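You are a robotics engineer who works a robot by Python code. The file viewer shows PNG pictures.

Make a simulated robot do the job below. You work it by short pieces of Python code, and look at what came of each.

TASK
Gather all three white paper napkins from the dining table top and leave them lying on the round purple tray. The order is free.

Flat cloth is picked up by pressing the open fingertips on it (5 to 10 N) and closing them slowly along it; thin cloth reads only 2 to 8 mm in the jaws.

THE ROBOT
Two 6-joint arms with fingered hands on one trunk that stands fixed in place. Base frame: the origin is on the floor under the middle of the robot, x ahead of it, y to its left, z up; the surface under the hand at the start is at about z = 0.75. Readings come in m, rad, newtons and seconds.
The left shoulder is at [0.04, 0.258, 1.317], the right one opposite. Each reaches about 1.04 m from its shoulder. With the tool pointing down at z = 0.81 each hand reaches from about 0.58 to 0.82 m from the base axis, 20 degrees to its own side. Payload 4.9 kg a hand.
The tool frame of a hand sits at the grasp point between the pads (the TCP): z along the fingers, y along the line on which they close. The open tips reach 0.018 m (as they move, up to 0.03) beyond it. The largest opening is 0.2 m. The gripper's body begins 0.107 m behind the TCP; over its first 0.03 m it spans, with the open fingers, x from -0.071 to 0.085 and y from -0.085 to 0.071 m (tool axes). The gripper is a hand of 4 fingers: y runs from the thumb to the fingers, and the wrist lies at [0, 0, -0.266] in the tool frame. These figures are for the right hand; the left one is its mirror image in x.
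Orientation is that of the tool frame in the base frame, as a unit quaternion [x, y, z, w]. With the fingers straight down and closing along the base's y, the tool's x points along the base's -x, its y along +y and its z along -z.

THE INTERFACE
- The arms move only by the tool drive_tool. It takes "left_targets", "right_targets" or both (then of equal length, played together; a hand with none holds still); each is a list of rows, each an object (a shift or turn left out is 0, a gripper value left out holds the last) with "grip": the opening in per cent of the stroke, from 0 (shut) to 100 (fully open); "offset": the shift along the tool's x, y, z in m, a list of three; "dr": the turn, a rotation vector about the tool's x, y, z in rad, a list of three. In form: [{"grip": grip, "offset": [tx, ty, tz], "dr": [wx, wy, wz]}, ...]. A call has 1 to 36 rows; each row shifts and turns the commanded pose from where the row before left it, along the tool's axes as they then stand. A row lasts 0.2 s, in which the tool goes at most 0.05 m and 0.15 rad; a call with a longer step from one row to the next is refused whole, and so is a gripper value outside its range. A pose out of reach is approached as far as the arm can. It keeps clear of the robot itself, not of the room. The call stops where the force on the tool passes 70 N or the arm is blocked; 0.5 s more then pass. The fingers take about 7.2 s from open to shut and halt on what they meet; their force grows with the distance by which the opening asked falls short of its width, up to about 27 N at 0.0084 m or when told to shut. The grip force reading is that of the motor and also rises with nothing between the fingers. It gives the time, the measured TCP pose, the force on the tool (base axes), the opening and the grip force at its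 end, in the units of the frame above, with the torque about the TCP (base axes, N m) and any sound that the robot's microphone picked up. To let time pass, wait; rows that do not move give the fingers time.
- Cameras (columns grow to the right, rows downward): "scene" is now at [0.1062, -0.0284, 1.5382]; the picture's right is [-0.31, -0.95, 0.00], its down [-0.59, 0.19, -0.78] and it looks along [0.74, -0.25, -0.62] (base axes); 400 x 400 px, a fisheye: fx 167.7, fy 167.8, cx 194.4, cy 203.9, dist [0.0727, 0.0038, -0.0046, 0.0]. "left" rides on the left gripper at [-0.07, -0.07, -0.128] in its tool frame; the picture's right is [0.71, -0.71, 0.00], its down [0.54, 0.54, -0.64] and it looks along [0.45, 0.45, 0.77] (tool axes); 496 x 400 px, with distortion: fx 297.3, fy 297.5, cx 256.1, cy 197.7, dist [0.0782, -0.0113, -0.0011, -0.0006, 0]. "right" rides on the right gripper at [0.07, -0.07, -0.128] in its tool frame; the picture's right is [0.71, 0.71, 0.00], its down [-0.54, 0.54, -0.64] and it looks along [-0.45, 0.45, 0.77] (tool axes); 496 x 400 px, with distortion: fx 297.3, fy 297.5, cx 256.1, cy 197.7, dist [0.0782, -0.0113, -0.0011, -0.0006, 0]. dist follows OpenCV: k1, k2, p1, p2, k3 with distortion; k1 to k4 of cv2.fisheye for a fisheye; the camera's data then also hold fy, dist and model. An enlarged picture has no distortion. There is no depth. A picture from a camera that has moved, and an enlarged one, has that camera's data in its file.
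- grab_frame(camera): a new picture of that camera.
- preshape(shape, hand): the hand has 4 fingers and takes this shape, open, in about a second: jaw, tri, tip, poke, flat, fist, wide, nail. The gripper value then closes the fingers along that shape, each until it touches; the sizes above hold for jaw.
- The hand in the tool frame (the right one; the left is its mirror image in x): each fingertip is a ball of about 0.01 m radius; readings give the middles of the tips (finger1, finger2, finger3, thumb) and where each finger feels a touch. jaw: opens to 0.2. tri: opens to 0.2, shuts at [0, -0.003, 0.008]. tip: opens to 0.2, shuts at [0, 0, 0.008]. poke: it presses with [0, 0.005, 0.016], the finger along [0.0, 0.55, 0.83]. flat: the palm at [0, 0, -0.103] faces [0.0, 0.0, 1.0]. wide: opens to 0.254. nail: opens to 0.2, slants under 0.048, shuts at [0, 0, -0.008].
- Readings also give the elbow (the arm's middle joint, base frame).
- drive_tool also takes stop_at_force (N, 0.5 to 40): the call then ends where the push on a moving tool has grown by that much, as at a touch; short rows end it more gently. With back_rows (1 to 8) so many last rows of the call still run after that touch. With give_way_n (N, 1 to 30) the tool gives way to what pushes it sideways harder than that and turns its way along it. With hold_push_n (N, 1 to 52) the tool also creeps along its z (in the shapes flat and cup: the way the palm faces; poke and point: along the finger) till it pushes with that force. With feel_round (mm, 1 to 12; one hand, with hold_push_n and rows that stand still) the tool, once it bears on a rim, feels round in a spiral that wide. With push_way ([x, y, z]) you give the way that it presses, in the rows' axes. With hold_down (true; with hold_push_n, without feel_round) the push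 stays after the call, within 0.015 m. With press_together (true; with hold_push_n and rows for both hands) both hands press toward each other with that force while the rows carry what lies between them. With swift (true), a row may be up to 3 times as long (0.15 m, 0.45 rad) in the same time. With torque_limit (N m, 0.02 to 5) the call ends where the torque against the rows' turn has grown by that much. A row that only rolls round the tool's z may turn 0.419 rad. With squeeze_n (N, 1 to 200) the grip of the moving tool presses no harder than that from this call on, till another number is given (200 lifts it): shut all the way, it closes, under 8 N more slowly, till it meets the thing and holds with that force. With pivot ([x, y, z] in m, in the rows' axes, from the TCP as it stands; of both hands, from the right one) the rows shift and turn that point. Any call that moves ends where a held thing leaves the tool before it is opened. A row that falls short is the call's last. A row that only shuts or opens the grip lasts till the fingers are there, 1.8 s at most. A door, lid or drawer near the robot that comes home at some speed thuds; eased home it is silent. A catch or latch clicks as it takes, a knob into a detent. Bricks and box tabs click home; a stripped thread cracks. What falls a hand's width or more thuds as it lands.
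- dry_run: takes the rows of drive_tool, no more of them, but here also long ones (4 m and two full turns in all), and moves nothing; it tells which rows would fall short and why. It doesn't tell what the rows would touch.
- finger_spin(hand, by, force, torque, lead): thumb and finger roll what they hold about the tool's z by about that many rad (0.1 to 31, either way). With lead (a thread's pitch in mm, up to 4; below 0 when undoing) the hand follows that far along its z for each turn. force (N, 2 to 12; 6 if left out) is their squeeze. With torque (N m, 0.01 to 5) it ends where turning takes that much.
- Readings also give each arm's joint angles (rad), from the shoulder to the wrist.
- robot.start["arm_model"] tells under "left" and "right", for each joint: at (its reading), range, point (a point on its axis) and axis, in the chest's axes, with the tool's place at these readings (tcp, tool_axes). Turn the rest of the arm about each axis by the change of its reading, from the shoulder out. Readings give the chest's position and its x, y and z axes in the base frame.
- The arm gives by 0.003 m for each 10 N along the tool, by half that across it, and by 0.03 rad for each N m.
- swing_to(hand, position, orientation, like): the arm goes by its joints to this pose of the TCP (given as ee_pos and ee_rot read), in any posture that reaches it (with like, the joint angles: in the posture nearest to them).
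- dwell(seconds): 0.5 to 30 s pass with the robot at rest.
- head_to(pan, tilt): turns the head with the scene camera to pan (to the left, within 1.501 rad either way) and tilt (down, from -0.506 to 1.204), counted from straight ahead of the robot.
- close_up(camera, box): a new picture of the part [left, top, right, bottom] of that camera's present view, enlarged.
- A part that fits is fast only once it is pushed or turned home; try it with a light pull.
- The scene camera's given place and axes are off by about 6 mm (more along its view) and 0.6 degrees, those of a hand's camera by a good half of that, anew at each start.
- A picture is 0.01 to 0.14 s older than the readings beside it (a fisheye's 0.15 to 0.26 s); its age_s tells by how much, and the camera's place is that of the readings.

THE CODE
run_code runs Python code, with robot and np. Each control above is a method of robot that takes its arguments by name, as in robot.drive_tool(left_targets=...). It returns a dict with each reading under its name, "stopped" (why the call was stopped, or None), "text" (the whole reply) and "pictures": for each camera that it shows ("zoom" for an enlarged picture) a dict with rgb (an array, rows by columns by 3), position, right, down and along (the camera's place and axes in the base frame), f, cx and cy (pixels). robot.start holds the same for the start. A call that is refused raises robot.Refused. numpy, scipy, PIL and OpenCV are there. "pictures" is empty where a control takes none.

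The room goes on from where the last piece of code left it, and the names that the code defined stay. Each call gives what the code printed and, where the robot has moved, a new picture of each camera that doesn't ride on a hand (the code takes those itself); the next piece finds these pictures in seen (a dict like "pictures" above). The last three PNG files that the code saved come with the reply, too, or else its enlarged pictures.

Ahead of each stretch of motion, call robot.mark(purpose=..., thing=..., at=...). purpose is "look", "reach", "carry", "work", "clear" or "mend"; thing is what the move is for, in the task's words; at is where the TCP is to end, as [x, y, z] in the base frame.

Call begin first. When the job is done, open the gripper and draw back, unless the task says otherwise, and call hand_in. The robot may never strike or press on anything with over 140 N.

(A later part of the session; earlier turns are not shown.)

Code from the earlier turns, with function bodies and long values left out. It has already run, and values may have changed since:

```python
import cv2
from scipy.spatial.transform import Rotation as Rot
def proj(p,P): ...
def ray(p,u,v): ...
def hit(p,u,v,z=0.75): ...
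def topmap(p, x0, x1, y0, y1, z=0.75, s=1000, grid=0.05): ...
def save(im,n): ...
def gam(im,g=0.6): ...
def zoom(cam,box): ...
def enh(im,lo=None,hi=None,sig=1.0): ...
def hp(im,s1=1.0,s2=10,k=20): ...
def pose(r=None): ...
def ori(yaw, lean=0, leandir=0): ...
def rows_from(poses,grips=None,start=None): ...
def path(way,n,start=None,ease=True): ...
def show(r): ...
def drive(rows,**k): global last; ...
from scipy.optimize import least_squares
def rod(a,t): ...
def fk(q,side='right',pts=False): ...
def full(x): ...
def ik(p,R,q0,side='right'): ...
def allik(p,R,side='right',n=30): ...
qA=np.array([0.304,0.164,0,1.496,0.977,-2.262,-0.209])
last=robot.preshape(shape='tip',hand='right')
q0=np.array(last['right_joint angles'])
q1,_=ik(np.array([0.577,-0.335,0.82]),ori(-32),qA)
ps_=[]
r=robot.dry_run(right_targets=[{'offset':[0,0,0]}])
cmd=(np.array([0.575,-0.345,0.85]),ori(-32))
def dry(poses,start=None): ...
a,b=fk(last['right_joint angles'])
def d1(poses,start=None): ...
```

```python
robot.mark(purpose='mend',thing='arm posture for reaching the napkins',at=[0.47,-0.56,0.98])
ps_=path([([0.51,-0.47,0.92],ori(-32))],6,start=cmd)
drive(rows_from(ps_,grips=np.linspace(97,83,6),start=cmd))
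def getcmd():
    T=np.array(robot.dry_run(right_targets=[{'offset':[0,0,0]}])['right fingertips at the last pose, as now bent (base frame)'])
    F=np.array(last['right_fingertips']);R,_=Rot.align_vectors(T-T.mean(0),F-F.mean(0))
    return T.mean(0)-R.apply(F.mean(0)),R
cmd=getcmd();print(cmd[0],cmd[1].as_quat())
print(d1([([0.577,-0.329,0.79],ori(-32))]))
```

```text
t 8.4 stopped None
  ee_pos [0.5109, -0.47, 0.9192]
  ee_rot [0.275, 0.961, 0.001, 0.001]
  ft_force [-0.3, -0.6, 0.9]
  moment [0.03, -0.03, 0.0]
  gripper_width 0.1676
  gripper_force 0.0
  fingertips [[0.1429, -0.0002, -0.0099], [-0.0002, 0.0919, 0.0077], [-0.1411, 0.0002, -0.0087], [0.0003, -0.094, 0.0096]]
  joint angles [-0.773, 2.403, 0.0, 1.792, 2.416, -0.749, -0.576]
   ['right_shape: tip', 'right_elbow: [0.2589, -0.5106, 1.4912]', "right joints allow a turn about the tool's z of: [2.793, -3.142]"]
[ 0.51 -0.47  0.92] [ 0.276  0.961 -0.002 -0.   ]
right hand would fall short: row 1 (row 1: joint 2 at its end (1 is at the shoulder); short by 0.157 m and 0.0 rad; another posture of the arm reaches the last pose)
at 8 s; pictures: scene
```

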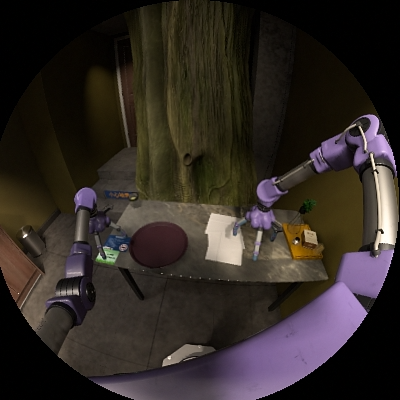

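```python
def wrist_for(q1,q2,q4,R,w0):
    M=R.as_matrix()
    s=least_squares(lambda w:(fk([q1,q2,0,q4,*w])[1]-M).ravel(),w0);return np.array([q1,q2,0,q4,*s.x])
def P_(q): a,b=fk(q);return (a,Rot.from_matrix(b))
q0=np.array(last['right_joint angles'])
qm=wrist_for(-0.05,np.pi/2,1.65,ori(-32),[2.2,-1.6,-0.4]);print(qm)
Wa=qm.copy();Wa[1]+=0.25;Wa[0]+=0.03
Wb=qm.copy();Wb[1]-=0.35;Wb[0]-=0.04
for q in [Wa,qm,Wb]:
    a,b,PP=fk(q,pts=True);print(a,b[:,2],PP[3],PP[5])
seg1=path([P_(Wa)],8,start=cmd)
seg2=[P_(Wa+(Wb-Wa)*s) for s in np.linspace(0,1,10)[1:]]
seg3=path([([0.575,-0.345,0.83],ori(-32))],10,start=seg2[-1])
print(d1(seg1));print(d1(seg1+seg2));print(d1(seg1+seg2+seg3))
```

```text
[-0.05   1.571  0.     1.65   2.149 -1.841 -0.351]
[ 0.483 -0.686  1.143] [ 0.031 -0.247 -0.969] [ 0.075 -0.619  1.408] [ 0.475 -0.621  1.4  ]
[ 0.472 -0.632  1.029] [ 0. -0. -1.] [ 0.074 -0.631  1.314] [ 0.472 -0.632  1.294]
[ 0.45  -0.519  0.9  ] [-0.035  0.342 -0.939] [ 0.062 -0.608  1.186] [ 0.46  -0.61   1.149]
every row is in reach
every row is in reach
every row is in reach
at 8 s; pictures: scene
```

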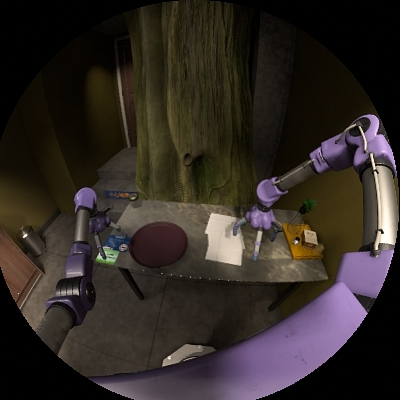

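```python
qm=wrist_for(-0.12,np.pi/2,1.65,ori(-32),[2.2,-1.6,-0.4])
Wa=qm.copy();Wa[1]+=0.2;Wa[0]+=0.0
Wb=qm.copy();Wb[1]-=0.35;Wb[0]-=0.03
q0=np.array(last['right_joint angles'])
seg1=[P_(q0+(Wa-q0)*s) for s in np.linspace(0,1,9)[1:]]
seg2=[P_(Wa+(Wb-Wa)*s) for s in np.linspace(0,1,10)[1:]]
seg3=path([([0.575,-0.345,0.83],ori(-32))],10,start=seg2[-1])
t=d1(seg1+seg2+seg3);print(t,seg1[-1][0],seg2[-1][0])
if t.startswith('every'):
    robot.mark(purpose='mend',thing='arm posture for reaching the napkins',at=[float(v) for v in seg2[-1][0]])
    drive(rows_from(seg1+seg2,grips=np.linspace(81,45,17),start=cmd))
    cmd=getcmd();print(cmd[0],Wb);print(d1([([0.577,-0.329,0.79],ori(-32))]))
```

```text
every row is in reach [ 0.479 -0.677  1.078] [ 0.443 -0.519  0.875]
t 12.3 stopped None
  ee_pos [0.4426, -0.518, 0.8742]
  ee_rot [0.294, 0.94, 0.163, -0.059]
  ft_force [0.3, -0.1, 0.2]
  moment [-0.03, 0.01, 0.01]
  gripper_width 0.09
  gripper_force 0.0
  fingertips [[0.1449, -0.0005, -0.0122], [0.0001, 0.0535, 0.0077], [-0.1425, 0.0005, -0.012], [0.0005, -0.0551, 0.0081]]
  joint angles [-0.155, 1.222, 0.0, 1.653, 2.093, -1.731, -0.4]
   ['right_shape: tip', 'right_elbow: [0.0535, -0.6052, 1.1873]', "right joints allow a turn about the tool's z of: [3.84, -2.094]"]
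[ 0.444 -0.519  0.874] [-0.15   1.221  0.     1.65   2.099 -1.746 -0.395]
every row is in reach
at 12 s; pictures: scene
```

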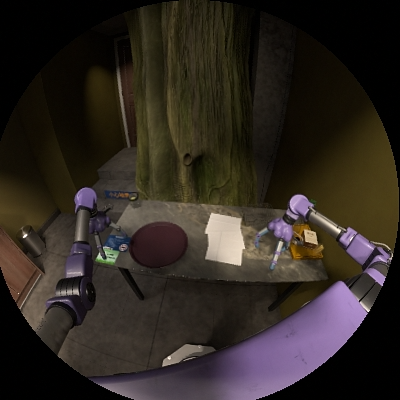

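```python
gA=np.array([0.578,-0.346,0.768]);RA=ori(-32)
robot.mark(purpose='reach',thing='top white paper napkin',at=gA.tolist())
ps_=path([(gA+[-0.02,-0.03,0.06],ori(-32,2,58)),(gA+[0,0,0.015],RA)],12,start=cmd)
print(d1(ps_))
drive(rows_from(ps_,grips=np.linspace(44,35,12),start=cmd));cmd=ps_[-1]
if np.linalg.norm(pose()[0]-cmd[0])<0.006:
    drive([{'offset':[0,0,0.003]}]*9,stop_at_force=3)
pr=robot.grab_frame(camera='right')['pictures']['right'];save(pr['rgb'],'r.png')
```

```text
every row is in reach
t 15.2 stopped None
  ee_pos [0.5792, -0.3475, 0.7821]
  ee_rot [0.276, 0.961, -0.001, 0.001]
  ft_force [-0.8, -0.5, -0.2]
  moment [-0.02, -0.01, -0.02]
  gripper_width 0.0691
  gripper_force 0.0
  fingertips [[0.1445, 0.0006, -0.0112], [-0.0008, 0.0448, 0.0081], [-0.1442, -0.0001, -0.011], [0.0008, -0.0437, 0.0094]]
  joint angles [0.319, 0.204, 0.0, 1.504, 1.038, -2.302, -0.182]
   ['right_shape: tip', 'right_elbow: [0.1859, -0.3299, 0.9787]', "right joints allow a turn about the tool's z of: [3.142, -2.793]"]
t 17.1 stopped stopped in row 7 (right hand): the force on the tool changed by as much as was asked; the commanded pose now lies on the row's line, as far along as the tool got
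  ee_pos [0.5777, -0.3461, 0.7695]
  ee_rot [0.276, 0.961, 0.0, 0.002]
  ft_force [1.0, -0.5, 1.3]
  moment [-0.02, -0.02, 0.0]
  gripper_width 0.0696
  gripper_force 0.0
  fingertips [[0.143, 0.0003, -0.0098], [-0.0008, 0.0448, 0.0081], [-0.142, 0.0004, -0.0113], [0.0011, -0.0443, 0.0082]]
  joint angles [0.311, 0.201, 0.0, 1.482, 1.002, -2.248, -0.222]
   ['right_shape: tip', 'right_elbow: [0.184, -0.3347, 0.9781]', "right joints allow a turn about the tool's z of: [3.142, -2.793]", "stopped in row 7 (right hand): the force on the tool changed by as much as was asked; the commanded pose now lies on the row's line, as far along as the tool got"]
at 17 s; pictures: scene, r.png
```

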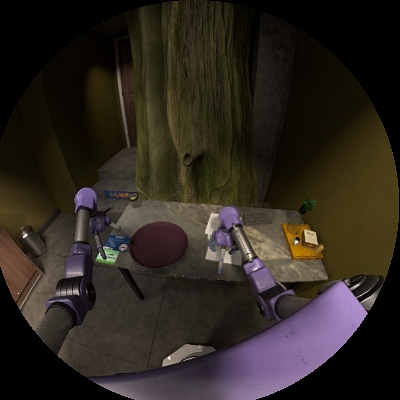

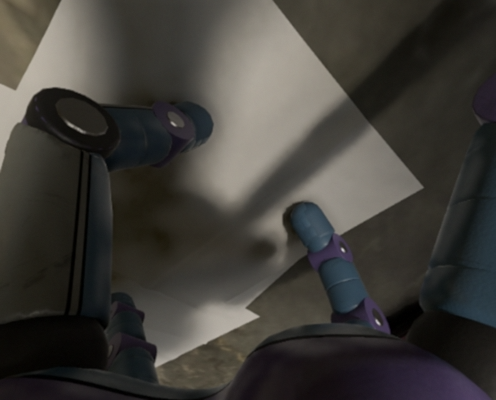

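```python
robot.mark(purpose='reach',thing='top white paper napkin',at=gA.tolist())
drive([{'grip':35}]*5+[{'grip':float(g)} for g in np.linspace(33,0,15)]+[{'grip':0}]*2,hold_push_n=7)
pr=robot.grab_frame(camera='right')['pictures']['right'];save(cv2.resize(gam(pr['rgb'],0.8),None,fx=2,fy=2),'r.png')
```

```text
t 19.3 stopped stopped in row 6 (right hand): the held thing left the tool; the commanded pose is now the measured one
  ee_pos [0.5791, -0.3454, 0.7686]
  ee_rot [0.277, 0.961, -0.003, 0.002]
  ft_force [0.9, 1.7, 9.0]
  moment [-0.12, 0.07, 0.01]
  gripper_width 0.0673
  gripper_force 0.0
  fingertips [[0.1409, -0.0001, -0.0083], [0.0, 0.0411, 0.0069], [-0.141, 0.0001, -0.0085], [-0.0002, -0.0436, 0.0086]]
  joint angles [0.311, 0.197, 0.0, 1.48, 0.991, -2.241, -0.227]
   ['right_mean force: [-0.06, 0.39, 4.71]', 'right_shape: tip', 'right_touch: [-, -, -, [0.0034, -0.0455, 0.0193]]', 'right_elbow: [0.1854, -0.332, 0.9782]', "right joints allow a turn about the tool's z of: [3.142, -2.618]", 'stopped in row 6 (right hand): the held thing left the tool; the commanded pose is now the measured one']
at 20 s; pictures: scene, r.png
```

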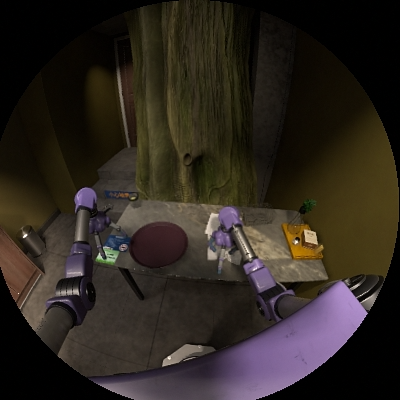

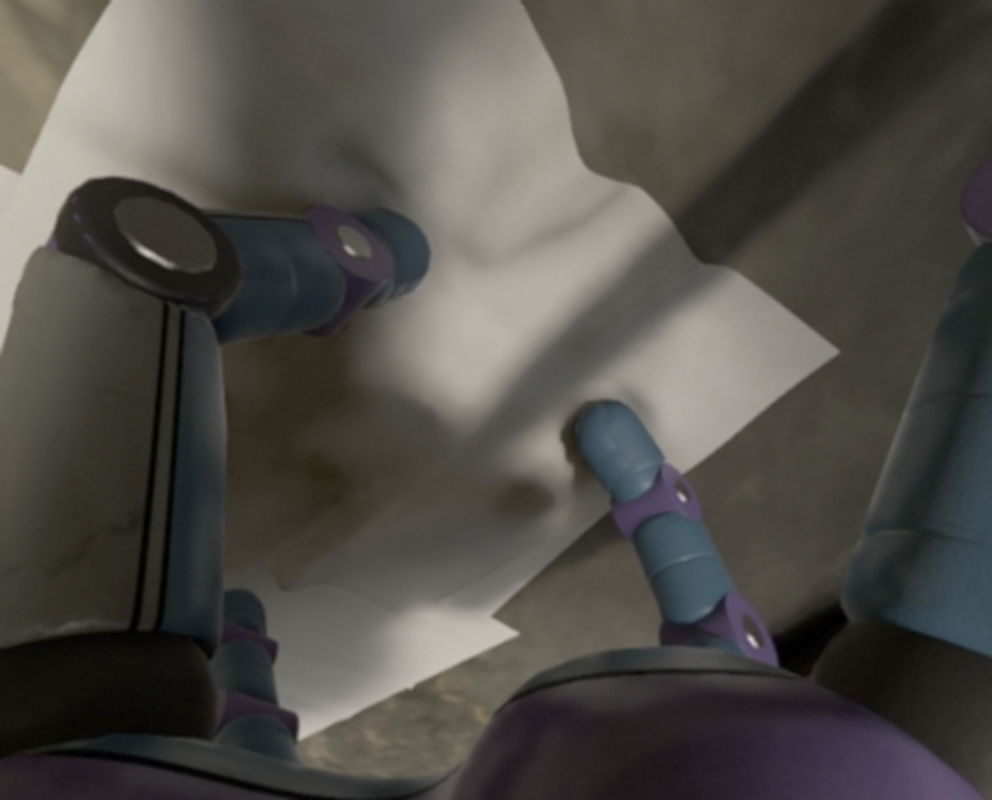

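```python
drive([{'grip':float(g)} for g in np.linspace(31,0,14)]+[{'grip':0}]*2,hold_push_n=6)
def rpic(n='r.png'):
    global pr
    pr=robot.grab_frame(camera='right')['pictures']['right'];save(cv2.resize(gam(pr['rgb'],0.8),None,fx=1.6,fy=1.6),n)
def spic(box=[120,180,270,300],n='s.png'):
    global psn
    psn=zoom('scene',box);save(cv2.resize(gam(psn['rgb'],0.8),None,fx=2,fy=2),n)
rpic();spic()
```

```text
t 28.5 stopped None
  ee_pos [0.5792, -0.3464, 0.7642]
  ee_rot [0.277, 0.961, -0.002, 0.003]
  ft_force [-0.1, -0.8, 4.5]
  moment [-0.05, -0.07, 0.0]
  gripper_width 0.0191
  gripper_force 26.6
  fingertips [[0.1173, 0.0, 0.0055], [0.0002, 0.0081, 0.0018], [-0.118, 0.0004, 0.0048], [0.0002, -0.0108, 0.0039]]
  joint angles [0.307, 0.197, 0.0, 1.473, 0.983, -2.227, -0.237]
   ['right_mean force: [-0.56, 0.17, 6.01]', 'right_shape: tip', 'right_touch: [[0.1164, -0.0002, 0.0134], -, -, -]', 'right_elbow: [0.1844, -0.3333, 0.9801]', "right joints allow a turn about the tool's z of: [3.142, -2.618]"]
at 30 s; pictures: scene, r.png, s.png
```

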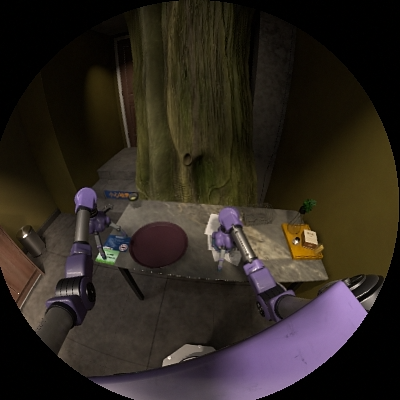

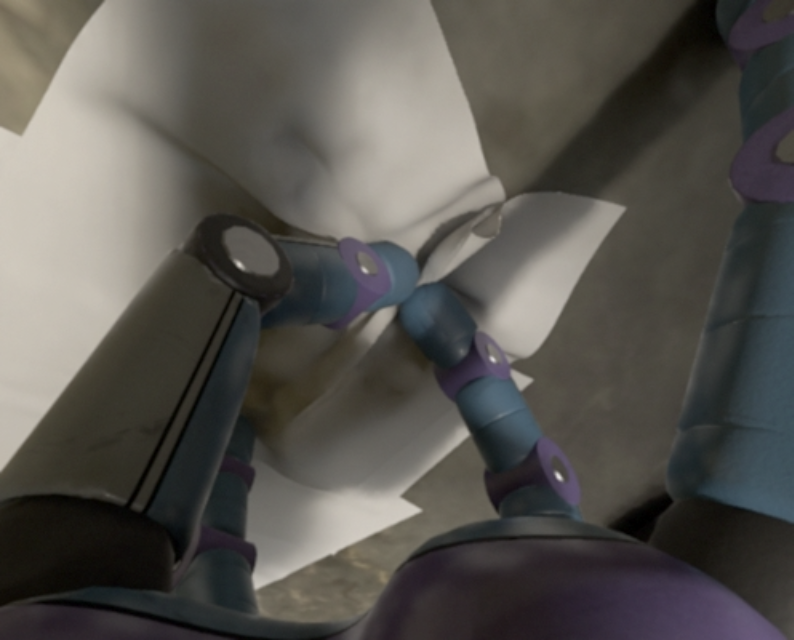

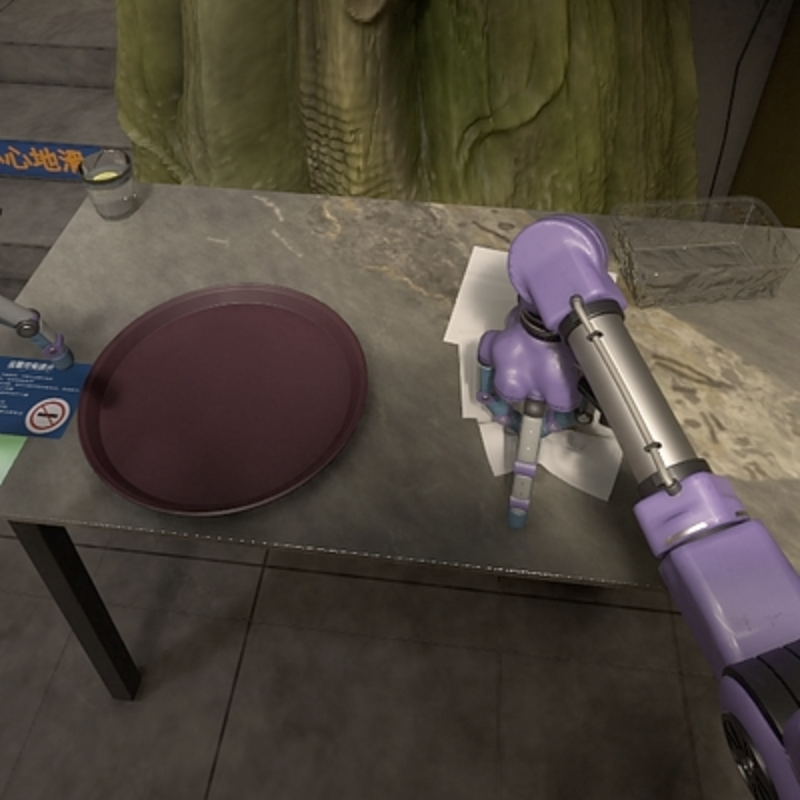

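```python
robot.mark(purpose='carry',thing='first white paper napkin',at=[0.73,0.0,0.8])
cmd=getcmd();print(cmd[0])
ps_=path([(gA+[0.003,0,0.04],ori(-32,0,58)),([0.605,-0.33,0.88],ori(-32,8,45))],9,start=cmd)
print(d1(ps_))
drive(rows_from(ps_,start=cmd));cmd=ps_[-1]
rpic();spic()
```

```text
[ 0.578 -0.346  0.762]
every row is in reach
t 33.2 stopped None
  ee_pos [0.6, -0.3346, 0.8829]
  ee_rot [0.273, 0.957, 0.087, 0.039]
  ft_force [0.0, 0.1, 0.0]
  moment [0.01, -0.01, 0.02]
  gripper_width 0.019
  gripper_force 26.8
  fingertips [[0.1162, -0.0001, 0.0057], [0.0002, 0.0081, 0.0018], [-0.1147, 0.0004, 0.0056], [0.0002, -0.0108, 0.0039]]
  joint angles [0.363, 0.321, 0.0, 1.663, 1.412, -2.424, 0.0]
   ['right_shape: tip', 'right_elbow: [0.1964, -0.3754, 0.9993]', "right joints allow a turn about the tool's z of: [2.967, -2.967]"]
at 35 s; pictures: scene, r.png, s.png
```

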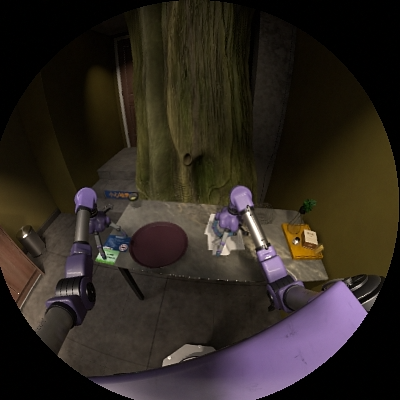

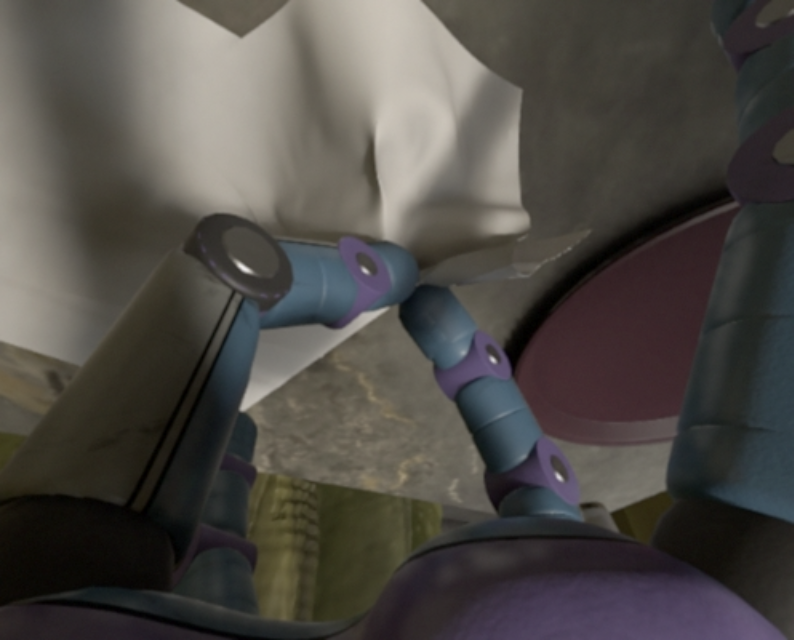

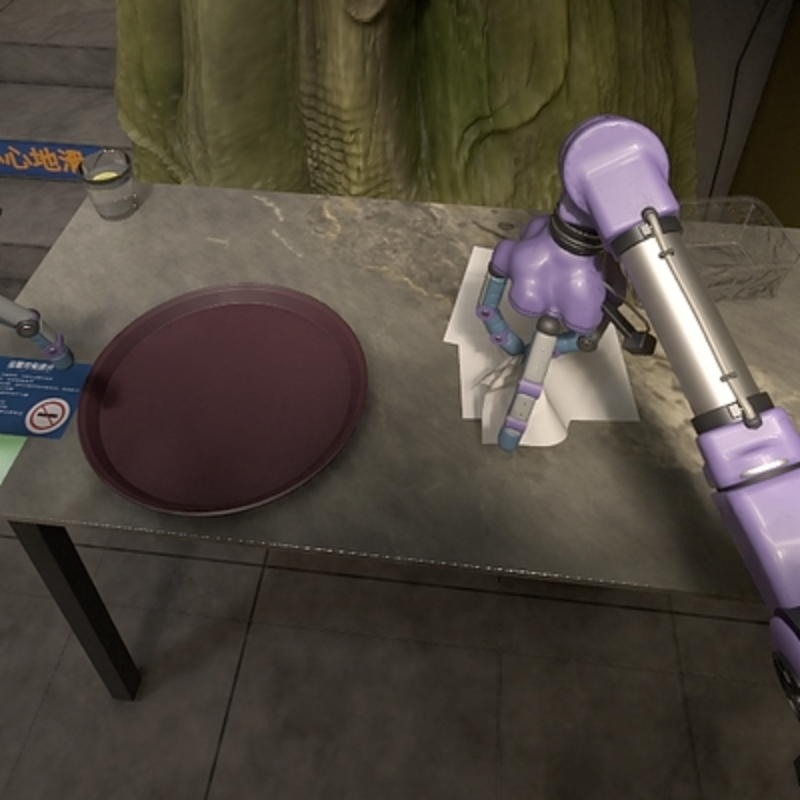

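```python
ps_=path([([0.645,-0.29,0.975],ori(-32,16,50)),([0.76,-0.06,0.99],ori(-32,28,58))],14,start=cmd)
t=d1(ps_);print(t)
if t.startswith('every'):
    drive(rows_from(ps_,start=cmd));cmd=ps_[-1]
rpic();spic()
pl=robot.grab_frame(camera='left')['pictures']['left']
p2=zoom('scene',[192,205,259,272]);b=topmap(p2,0.42,0.96,-0.66,-0.2,s=1500,grid=0)
save(np.hstack([topmap(p2,0.42,0.96,-0.66,-0.2,s=1500),hp(b,1.5,8)]),'a.png')
```

```text
every row is in reach
t 41.9 stopped None
  ee_pos [0.7513, -0.0715, 1.0084]
  ee_rot [0.262, 0.927, 0.26, 0.073]
  ft_force [-0.1, 0.4, -0.2]
  moment [0.01, 0.0, -0.01]
  gripper_width 0.0189
  gripper_force 27.1
  fingertips [[0.1162, -0.0001, 0.0057], [-0.0004, 0.0075, 0.0014], [-0.1147, 0.0004, 0.0056], [0.0002, -0.0108, 0.0039]]
  joint angles [0.756, -0.138, 0.0, 1.323, 1.089, -2.159, -0.073]
   ['right_shape: tip', 'right_elbow: [0.3163, -0.2073, 1.0693]', "right joints allow a turn about the tool's z of: [2.967, -2.793]"]
at 44 s; pictures: scene, r.png, s.png, a.png
```

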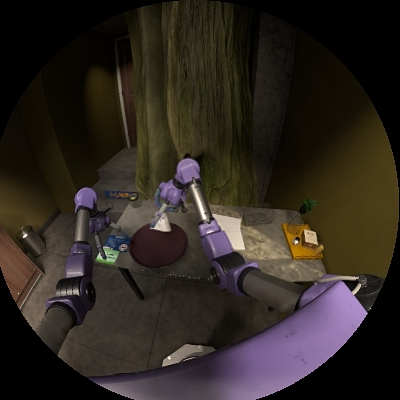

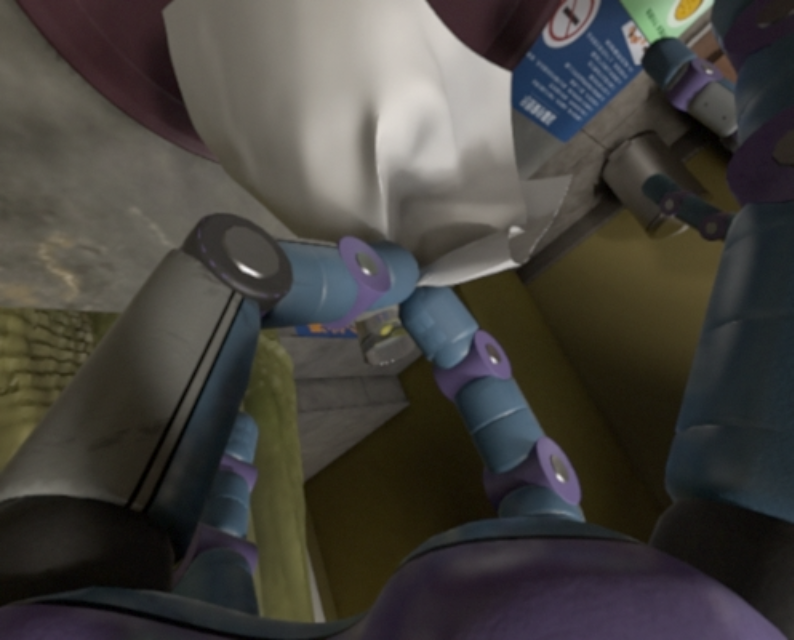

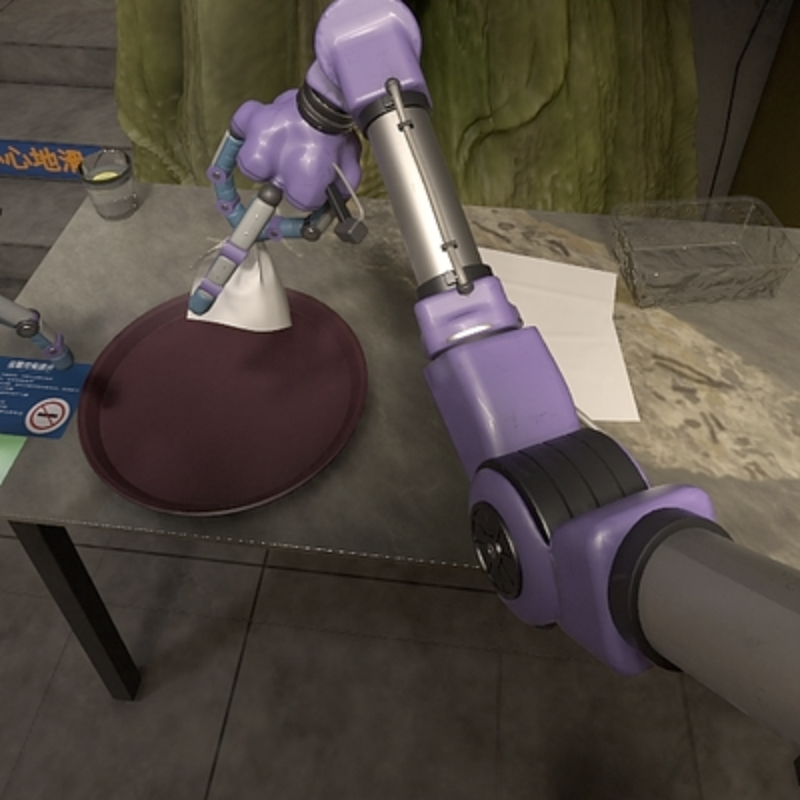

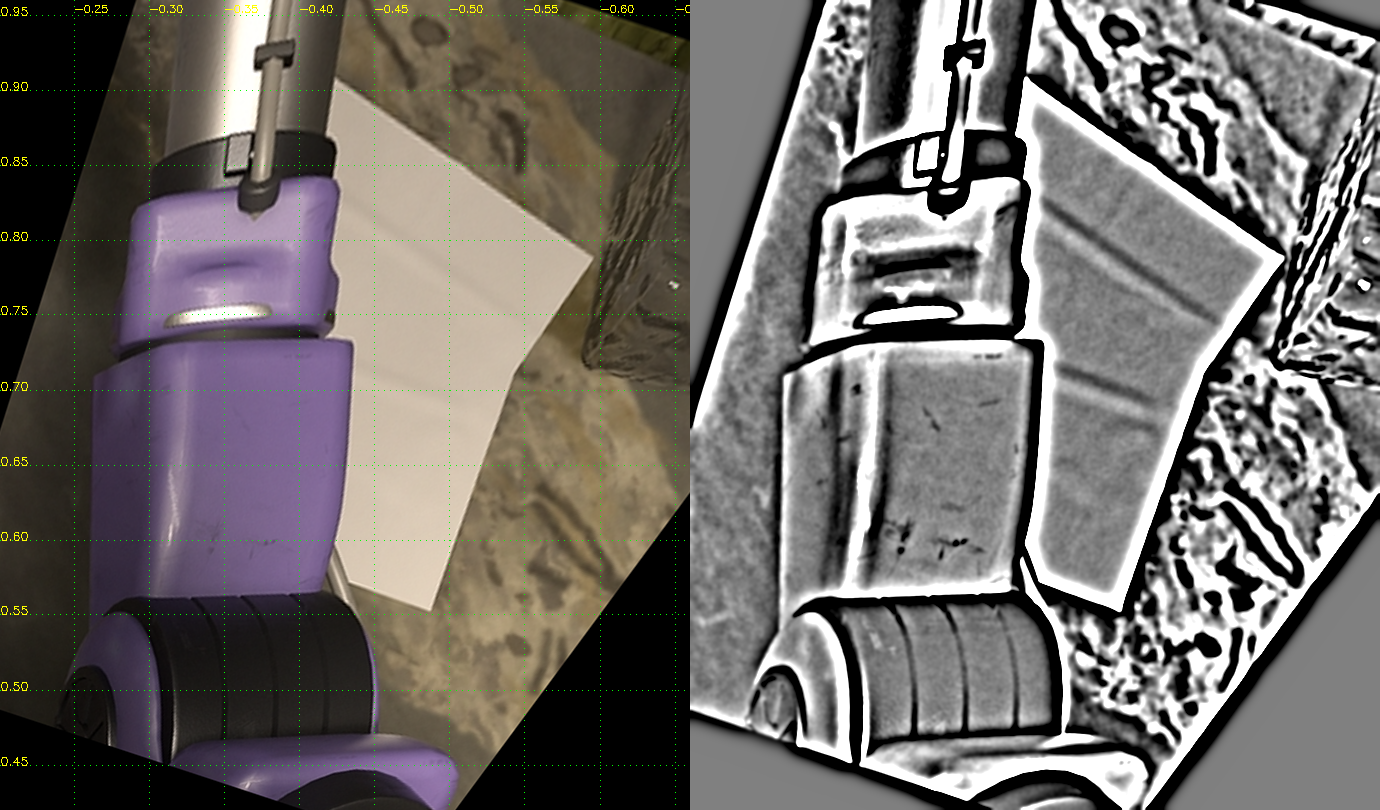

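```python
cmd=pose()
ps_=path([([0.765,-0.06,0.925],ori(-32,29,58)),([0.745,-0.025,0.855],ori(-32,31,58)),([0.73,0.005,0.805],ori(-32,34,58))],14,start=cmd)
t=d1(ps_);print(t,ik(*ps_[-1],qA))
if t.startswith('every'):
    drive(rows_from(ps_,start=cmd));cmd=ps_[-1]
rpic();spic([120,195,210,285])
```

```text
right hand would fall short: row 14 (row 14: the arm would meet the robot's body; short by 0.005 m and 0.0 rad; no clear posture reaches the last pose from here; it does with the tool turned by [0.244, 0.035, 0.105] rad about the base axes) (array([ 0.539, -0.239,  0.   ,  1.111,  0.723, -1.546, -0.498]), np.float64(6.4721401851948004e-06))
at 50 s; pictures: scene, r.png, s.png
```

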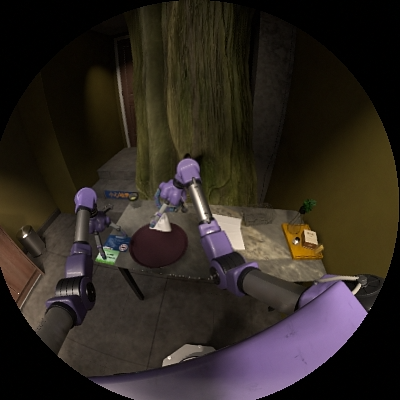

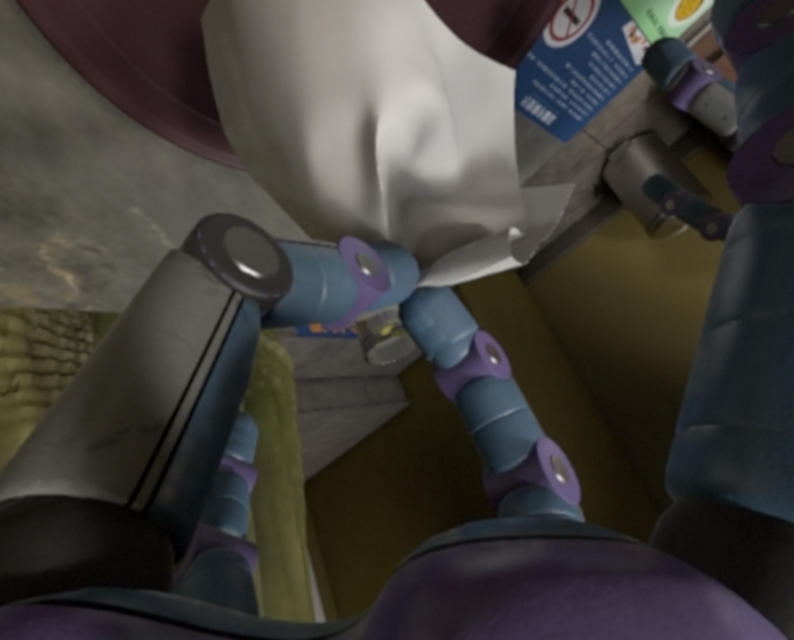

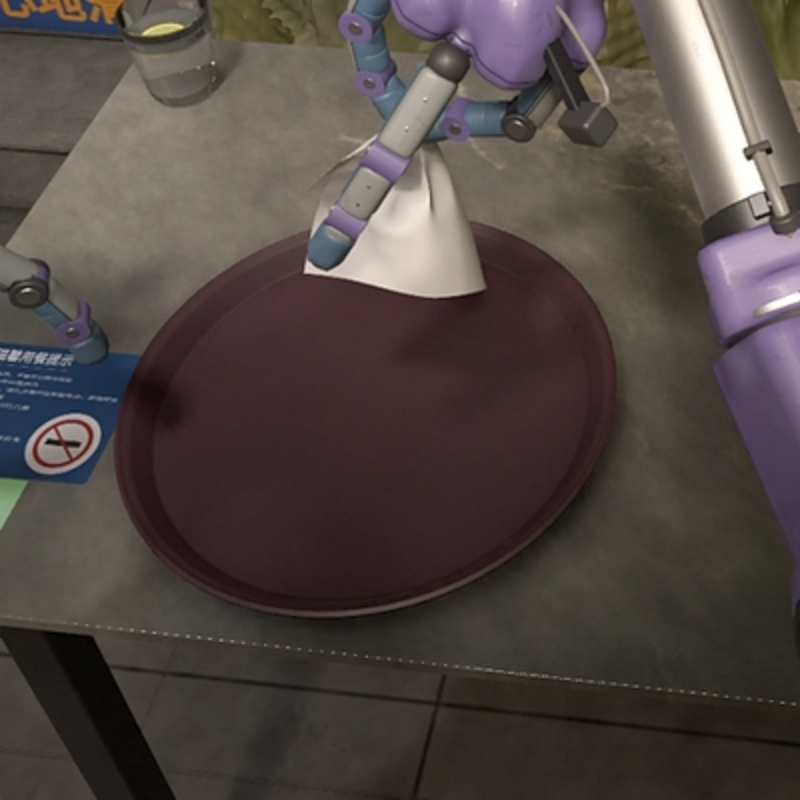

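```python
ps_=path([([0.765,-0.065,0.925],ori(-32,30,58)),([0.748,-0.025,0.855],ori(-32,34,58)),([0.732,0.008,0.805],ori(-32,39,58))],14,start=cmd)
t=d1(ps_);print(t)
if t.startswith('every'):
    drive(rows_from(ps_,start=cmd));cmd=ps_[-1]
rpic();spic([120,195,210,285])
```

```text
every row is in reach
t 56.8 stopped None
  ee_pos [0.7309, 0.0094, 0.806]
  ee_rot [0.264, 0.904, 0.322, 0.093]
  ft_force [-0.2, 0.7, -0.6]
  moment [0.02, 0.0, 0.01]
  gripper_width 0.0189
  gripper_force 27.5
  fingertips [[0.1162, -0.0001, 0.0057], [0.0004, 0.0087, 0.0023], [-0.1147, 0.0004, 0.0056], [0.0002, -0.0108, 0.0039]]
  joint angles [0.508, -0.22, 0.0, 1.129, 0.789, -1.47, -0.56]
   ['right_shape: tip', 'right_elbow: [0.2486, -0.1771, 1.0151]', "right joints allow a turn about the tool's z of: [3.491, -2.443]"]
at 58 s; pictures: scene, r.png, s.png
```

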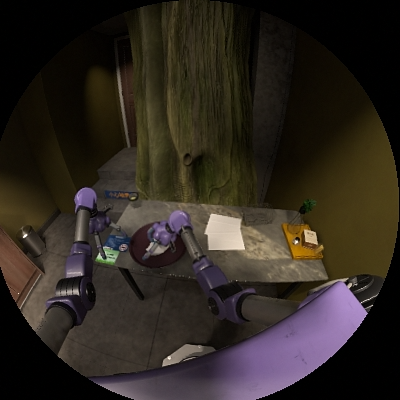

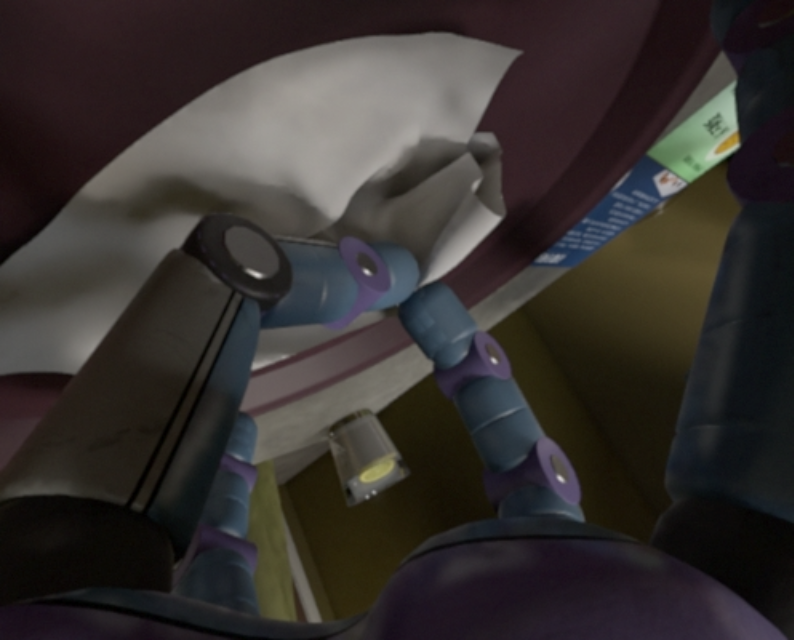

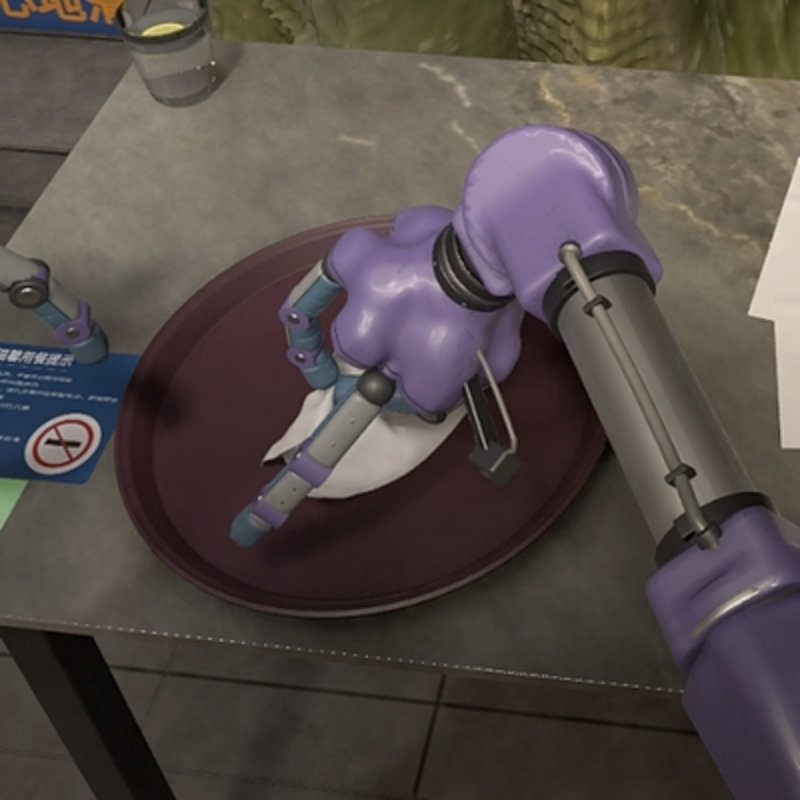

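```python
p2=zoom('scene',[192,205,259,272]);b=topmap(p2,0.42,0.96,-0.66,-0.2,s=1500,grid=0)
save(np.hstack([topmap(p2,0.42,0.96,-0.66,-0.2,s=1500),hp(b,1.5,8)]),'a.png')
robot.mark(purpose='clear',thing='first white paper napkin',at=[0.7,-0.12,0.92])
ps_=path([([0.725,-0.01,0.88],ori(-32,34,58)),([0.7,-0.15,0.92],ori(-32,20,58))],9,start=cmd)
t=d1(ps_);print(t)
if t.startswith('every'):
    drive([{'grip':20}]+rows_from(ps_,grips=np.minimum(35,20+2.7*np.arange(1,10)),start=cmd));cmd=ps_[-1]
rpic();spic([120,195,210,285])
```

```text
right hand would fall short: row 1, 2, 3 (row 1: the arm would meet the robot's body; short by 0.008 m and 0.0 rad; another posture of the arm reaches the last pose)
at 64 s; pictures: scene, a.png, r.png, s.png
```

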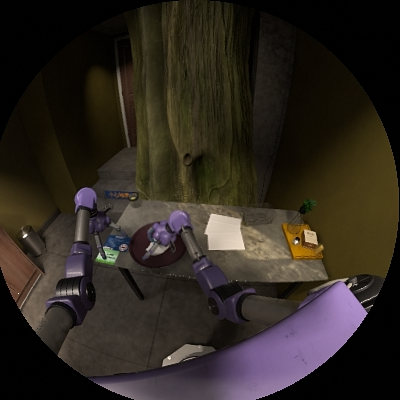

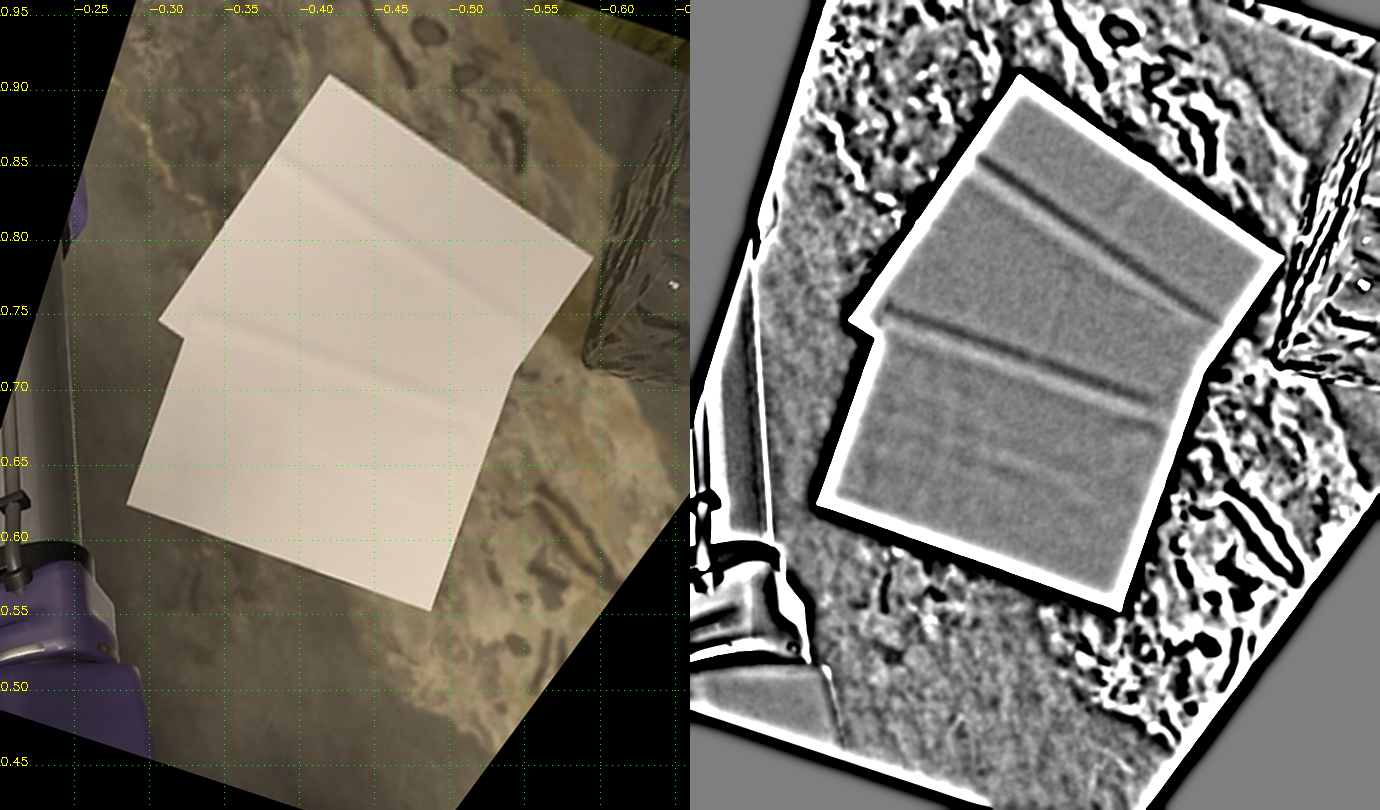

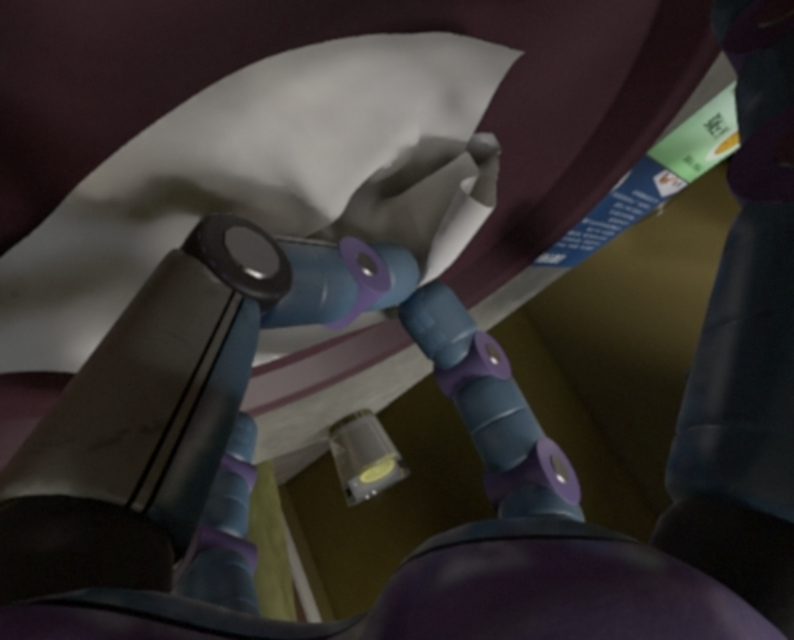

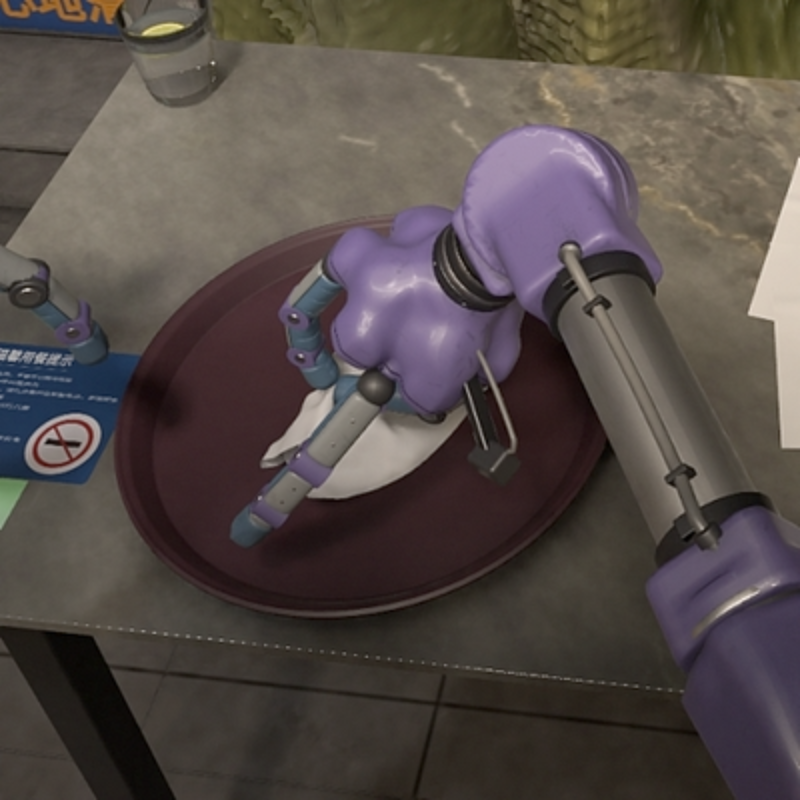

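```python
ps_=path([([0.728,-0.04,0.875],ori(-32,35,58)),([0.7,-0.18,0.91],ori(-32,20,58))],9,start=cmd)
t=d1(ps_);print(t)
robot.mark(purpose='clear',thing='first white paper napkin',at=[0.7,-0.18,0.91])
if t.startswith('every'):
    drive([{'grip':24}])
    cmd=pose();ps_=path([([0.728,-0.04,0.875],ori(-32,35,58)),([0.7,-0.18,0.91],ori(-32,20,58))],9,start=cmd)
    rpic('r0.png')
    drive(rows_from(ps_,grips=np.minimum(35,24+2.7*np.arange(1,10)),start=cmd));cmd=ps_[-1]
rpic();spic([120,195,210,285])
```

```text
every row is in reach
t 69.0 stopped None
  ee_pos [0.7309, 0.0091, 0.8061]
  ee_rot [0.264, 0.904, 0.322, 0.093]
  ft_force [-0.2, 0.1, -0.5]
  moment [-0.02, 0.03, -0.01]
  gripper_width 0.0501
  gripper_force 0.2
  fingertips [[0.1458, 0.0005, -0.0117], [0.0, 0.0339, 0.0083], [-0.1459, 0.0002, -0.0132], [0.0005, -0.0338, 0.0081]]
  joint angles [0.508, -0.22, 0.0, 1.129, 0.791, -1.47, -0.56]
   ['right_mean force: [-0.04, -0.06, 0.12]', 'right_shape: tip', 'right_elbow: [0.2486, -0.1771, 1.0151]', "right joints allow a turn about the tool's z of: [3.491, -2.443]"]
t 71.3 stopped None
  ee_pos [0.701, -0.1801, 0.9117]
  ee_rot [0.269, 0.947, 0.166, 0.049]
  ft_force [-0.4, -0.2, -0.3]
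  moment [0.04, -0.05, 0.02]
  gripper_width 0.0716
  gripper_force 0.1
  fingertips [[0.1462, -0.0004, -0.0132], [-0.0011, 0.0446, 0.0085], [-0.1459, 0.0002, -0.0132], [-0.0002, -0.0454, 0.0076]]
  joint angles [0.6, -0.002, 0.0, 1.395, 1.107, -2.248, -0.113]
   ['right_shape: tip', 'right_elbow: [0.2803, -0.2569, 1.0269]', "right joints allow a turn about the tool's z of: [2.967, -2.793]"]
at 71 s; pictures: scene, r0.png, r.png, s.png
```

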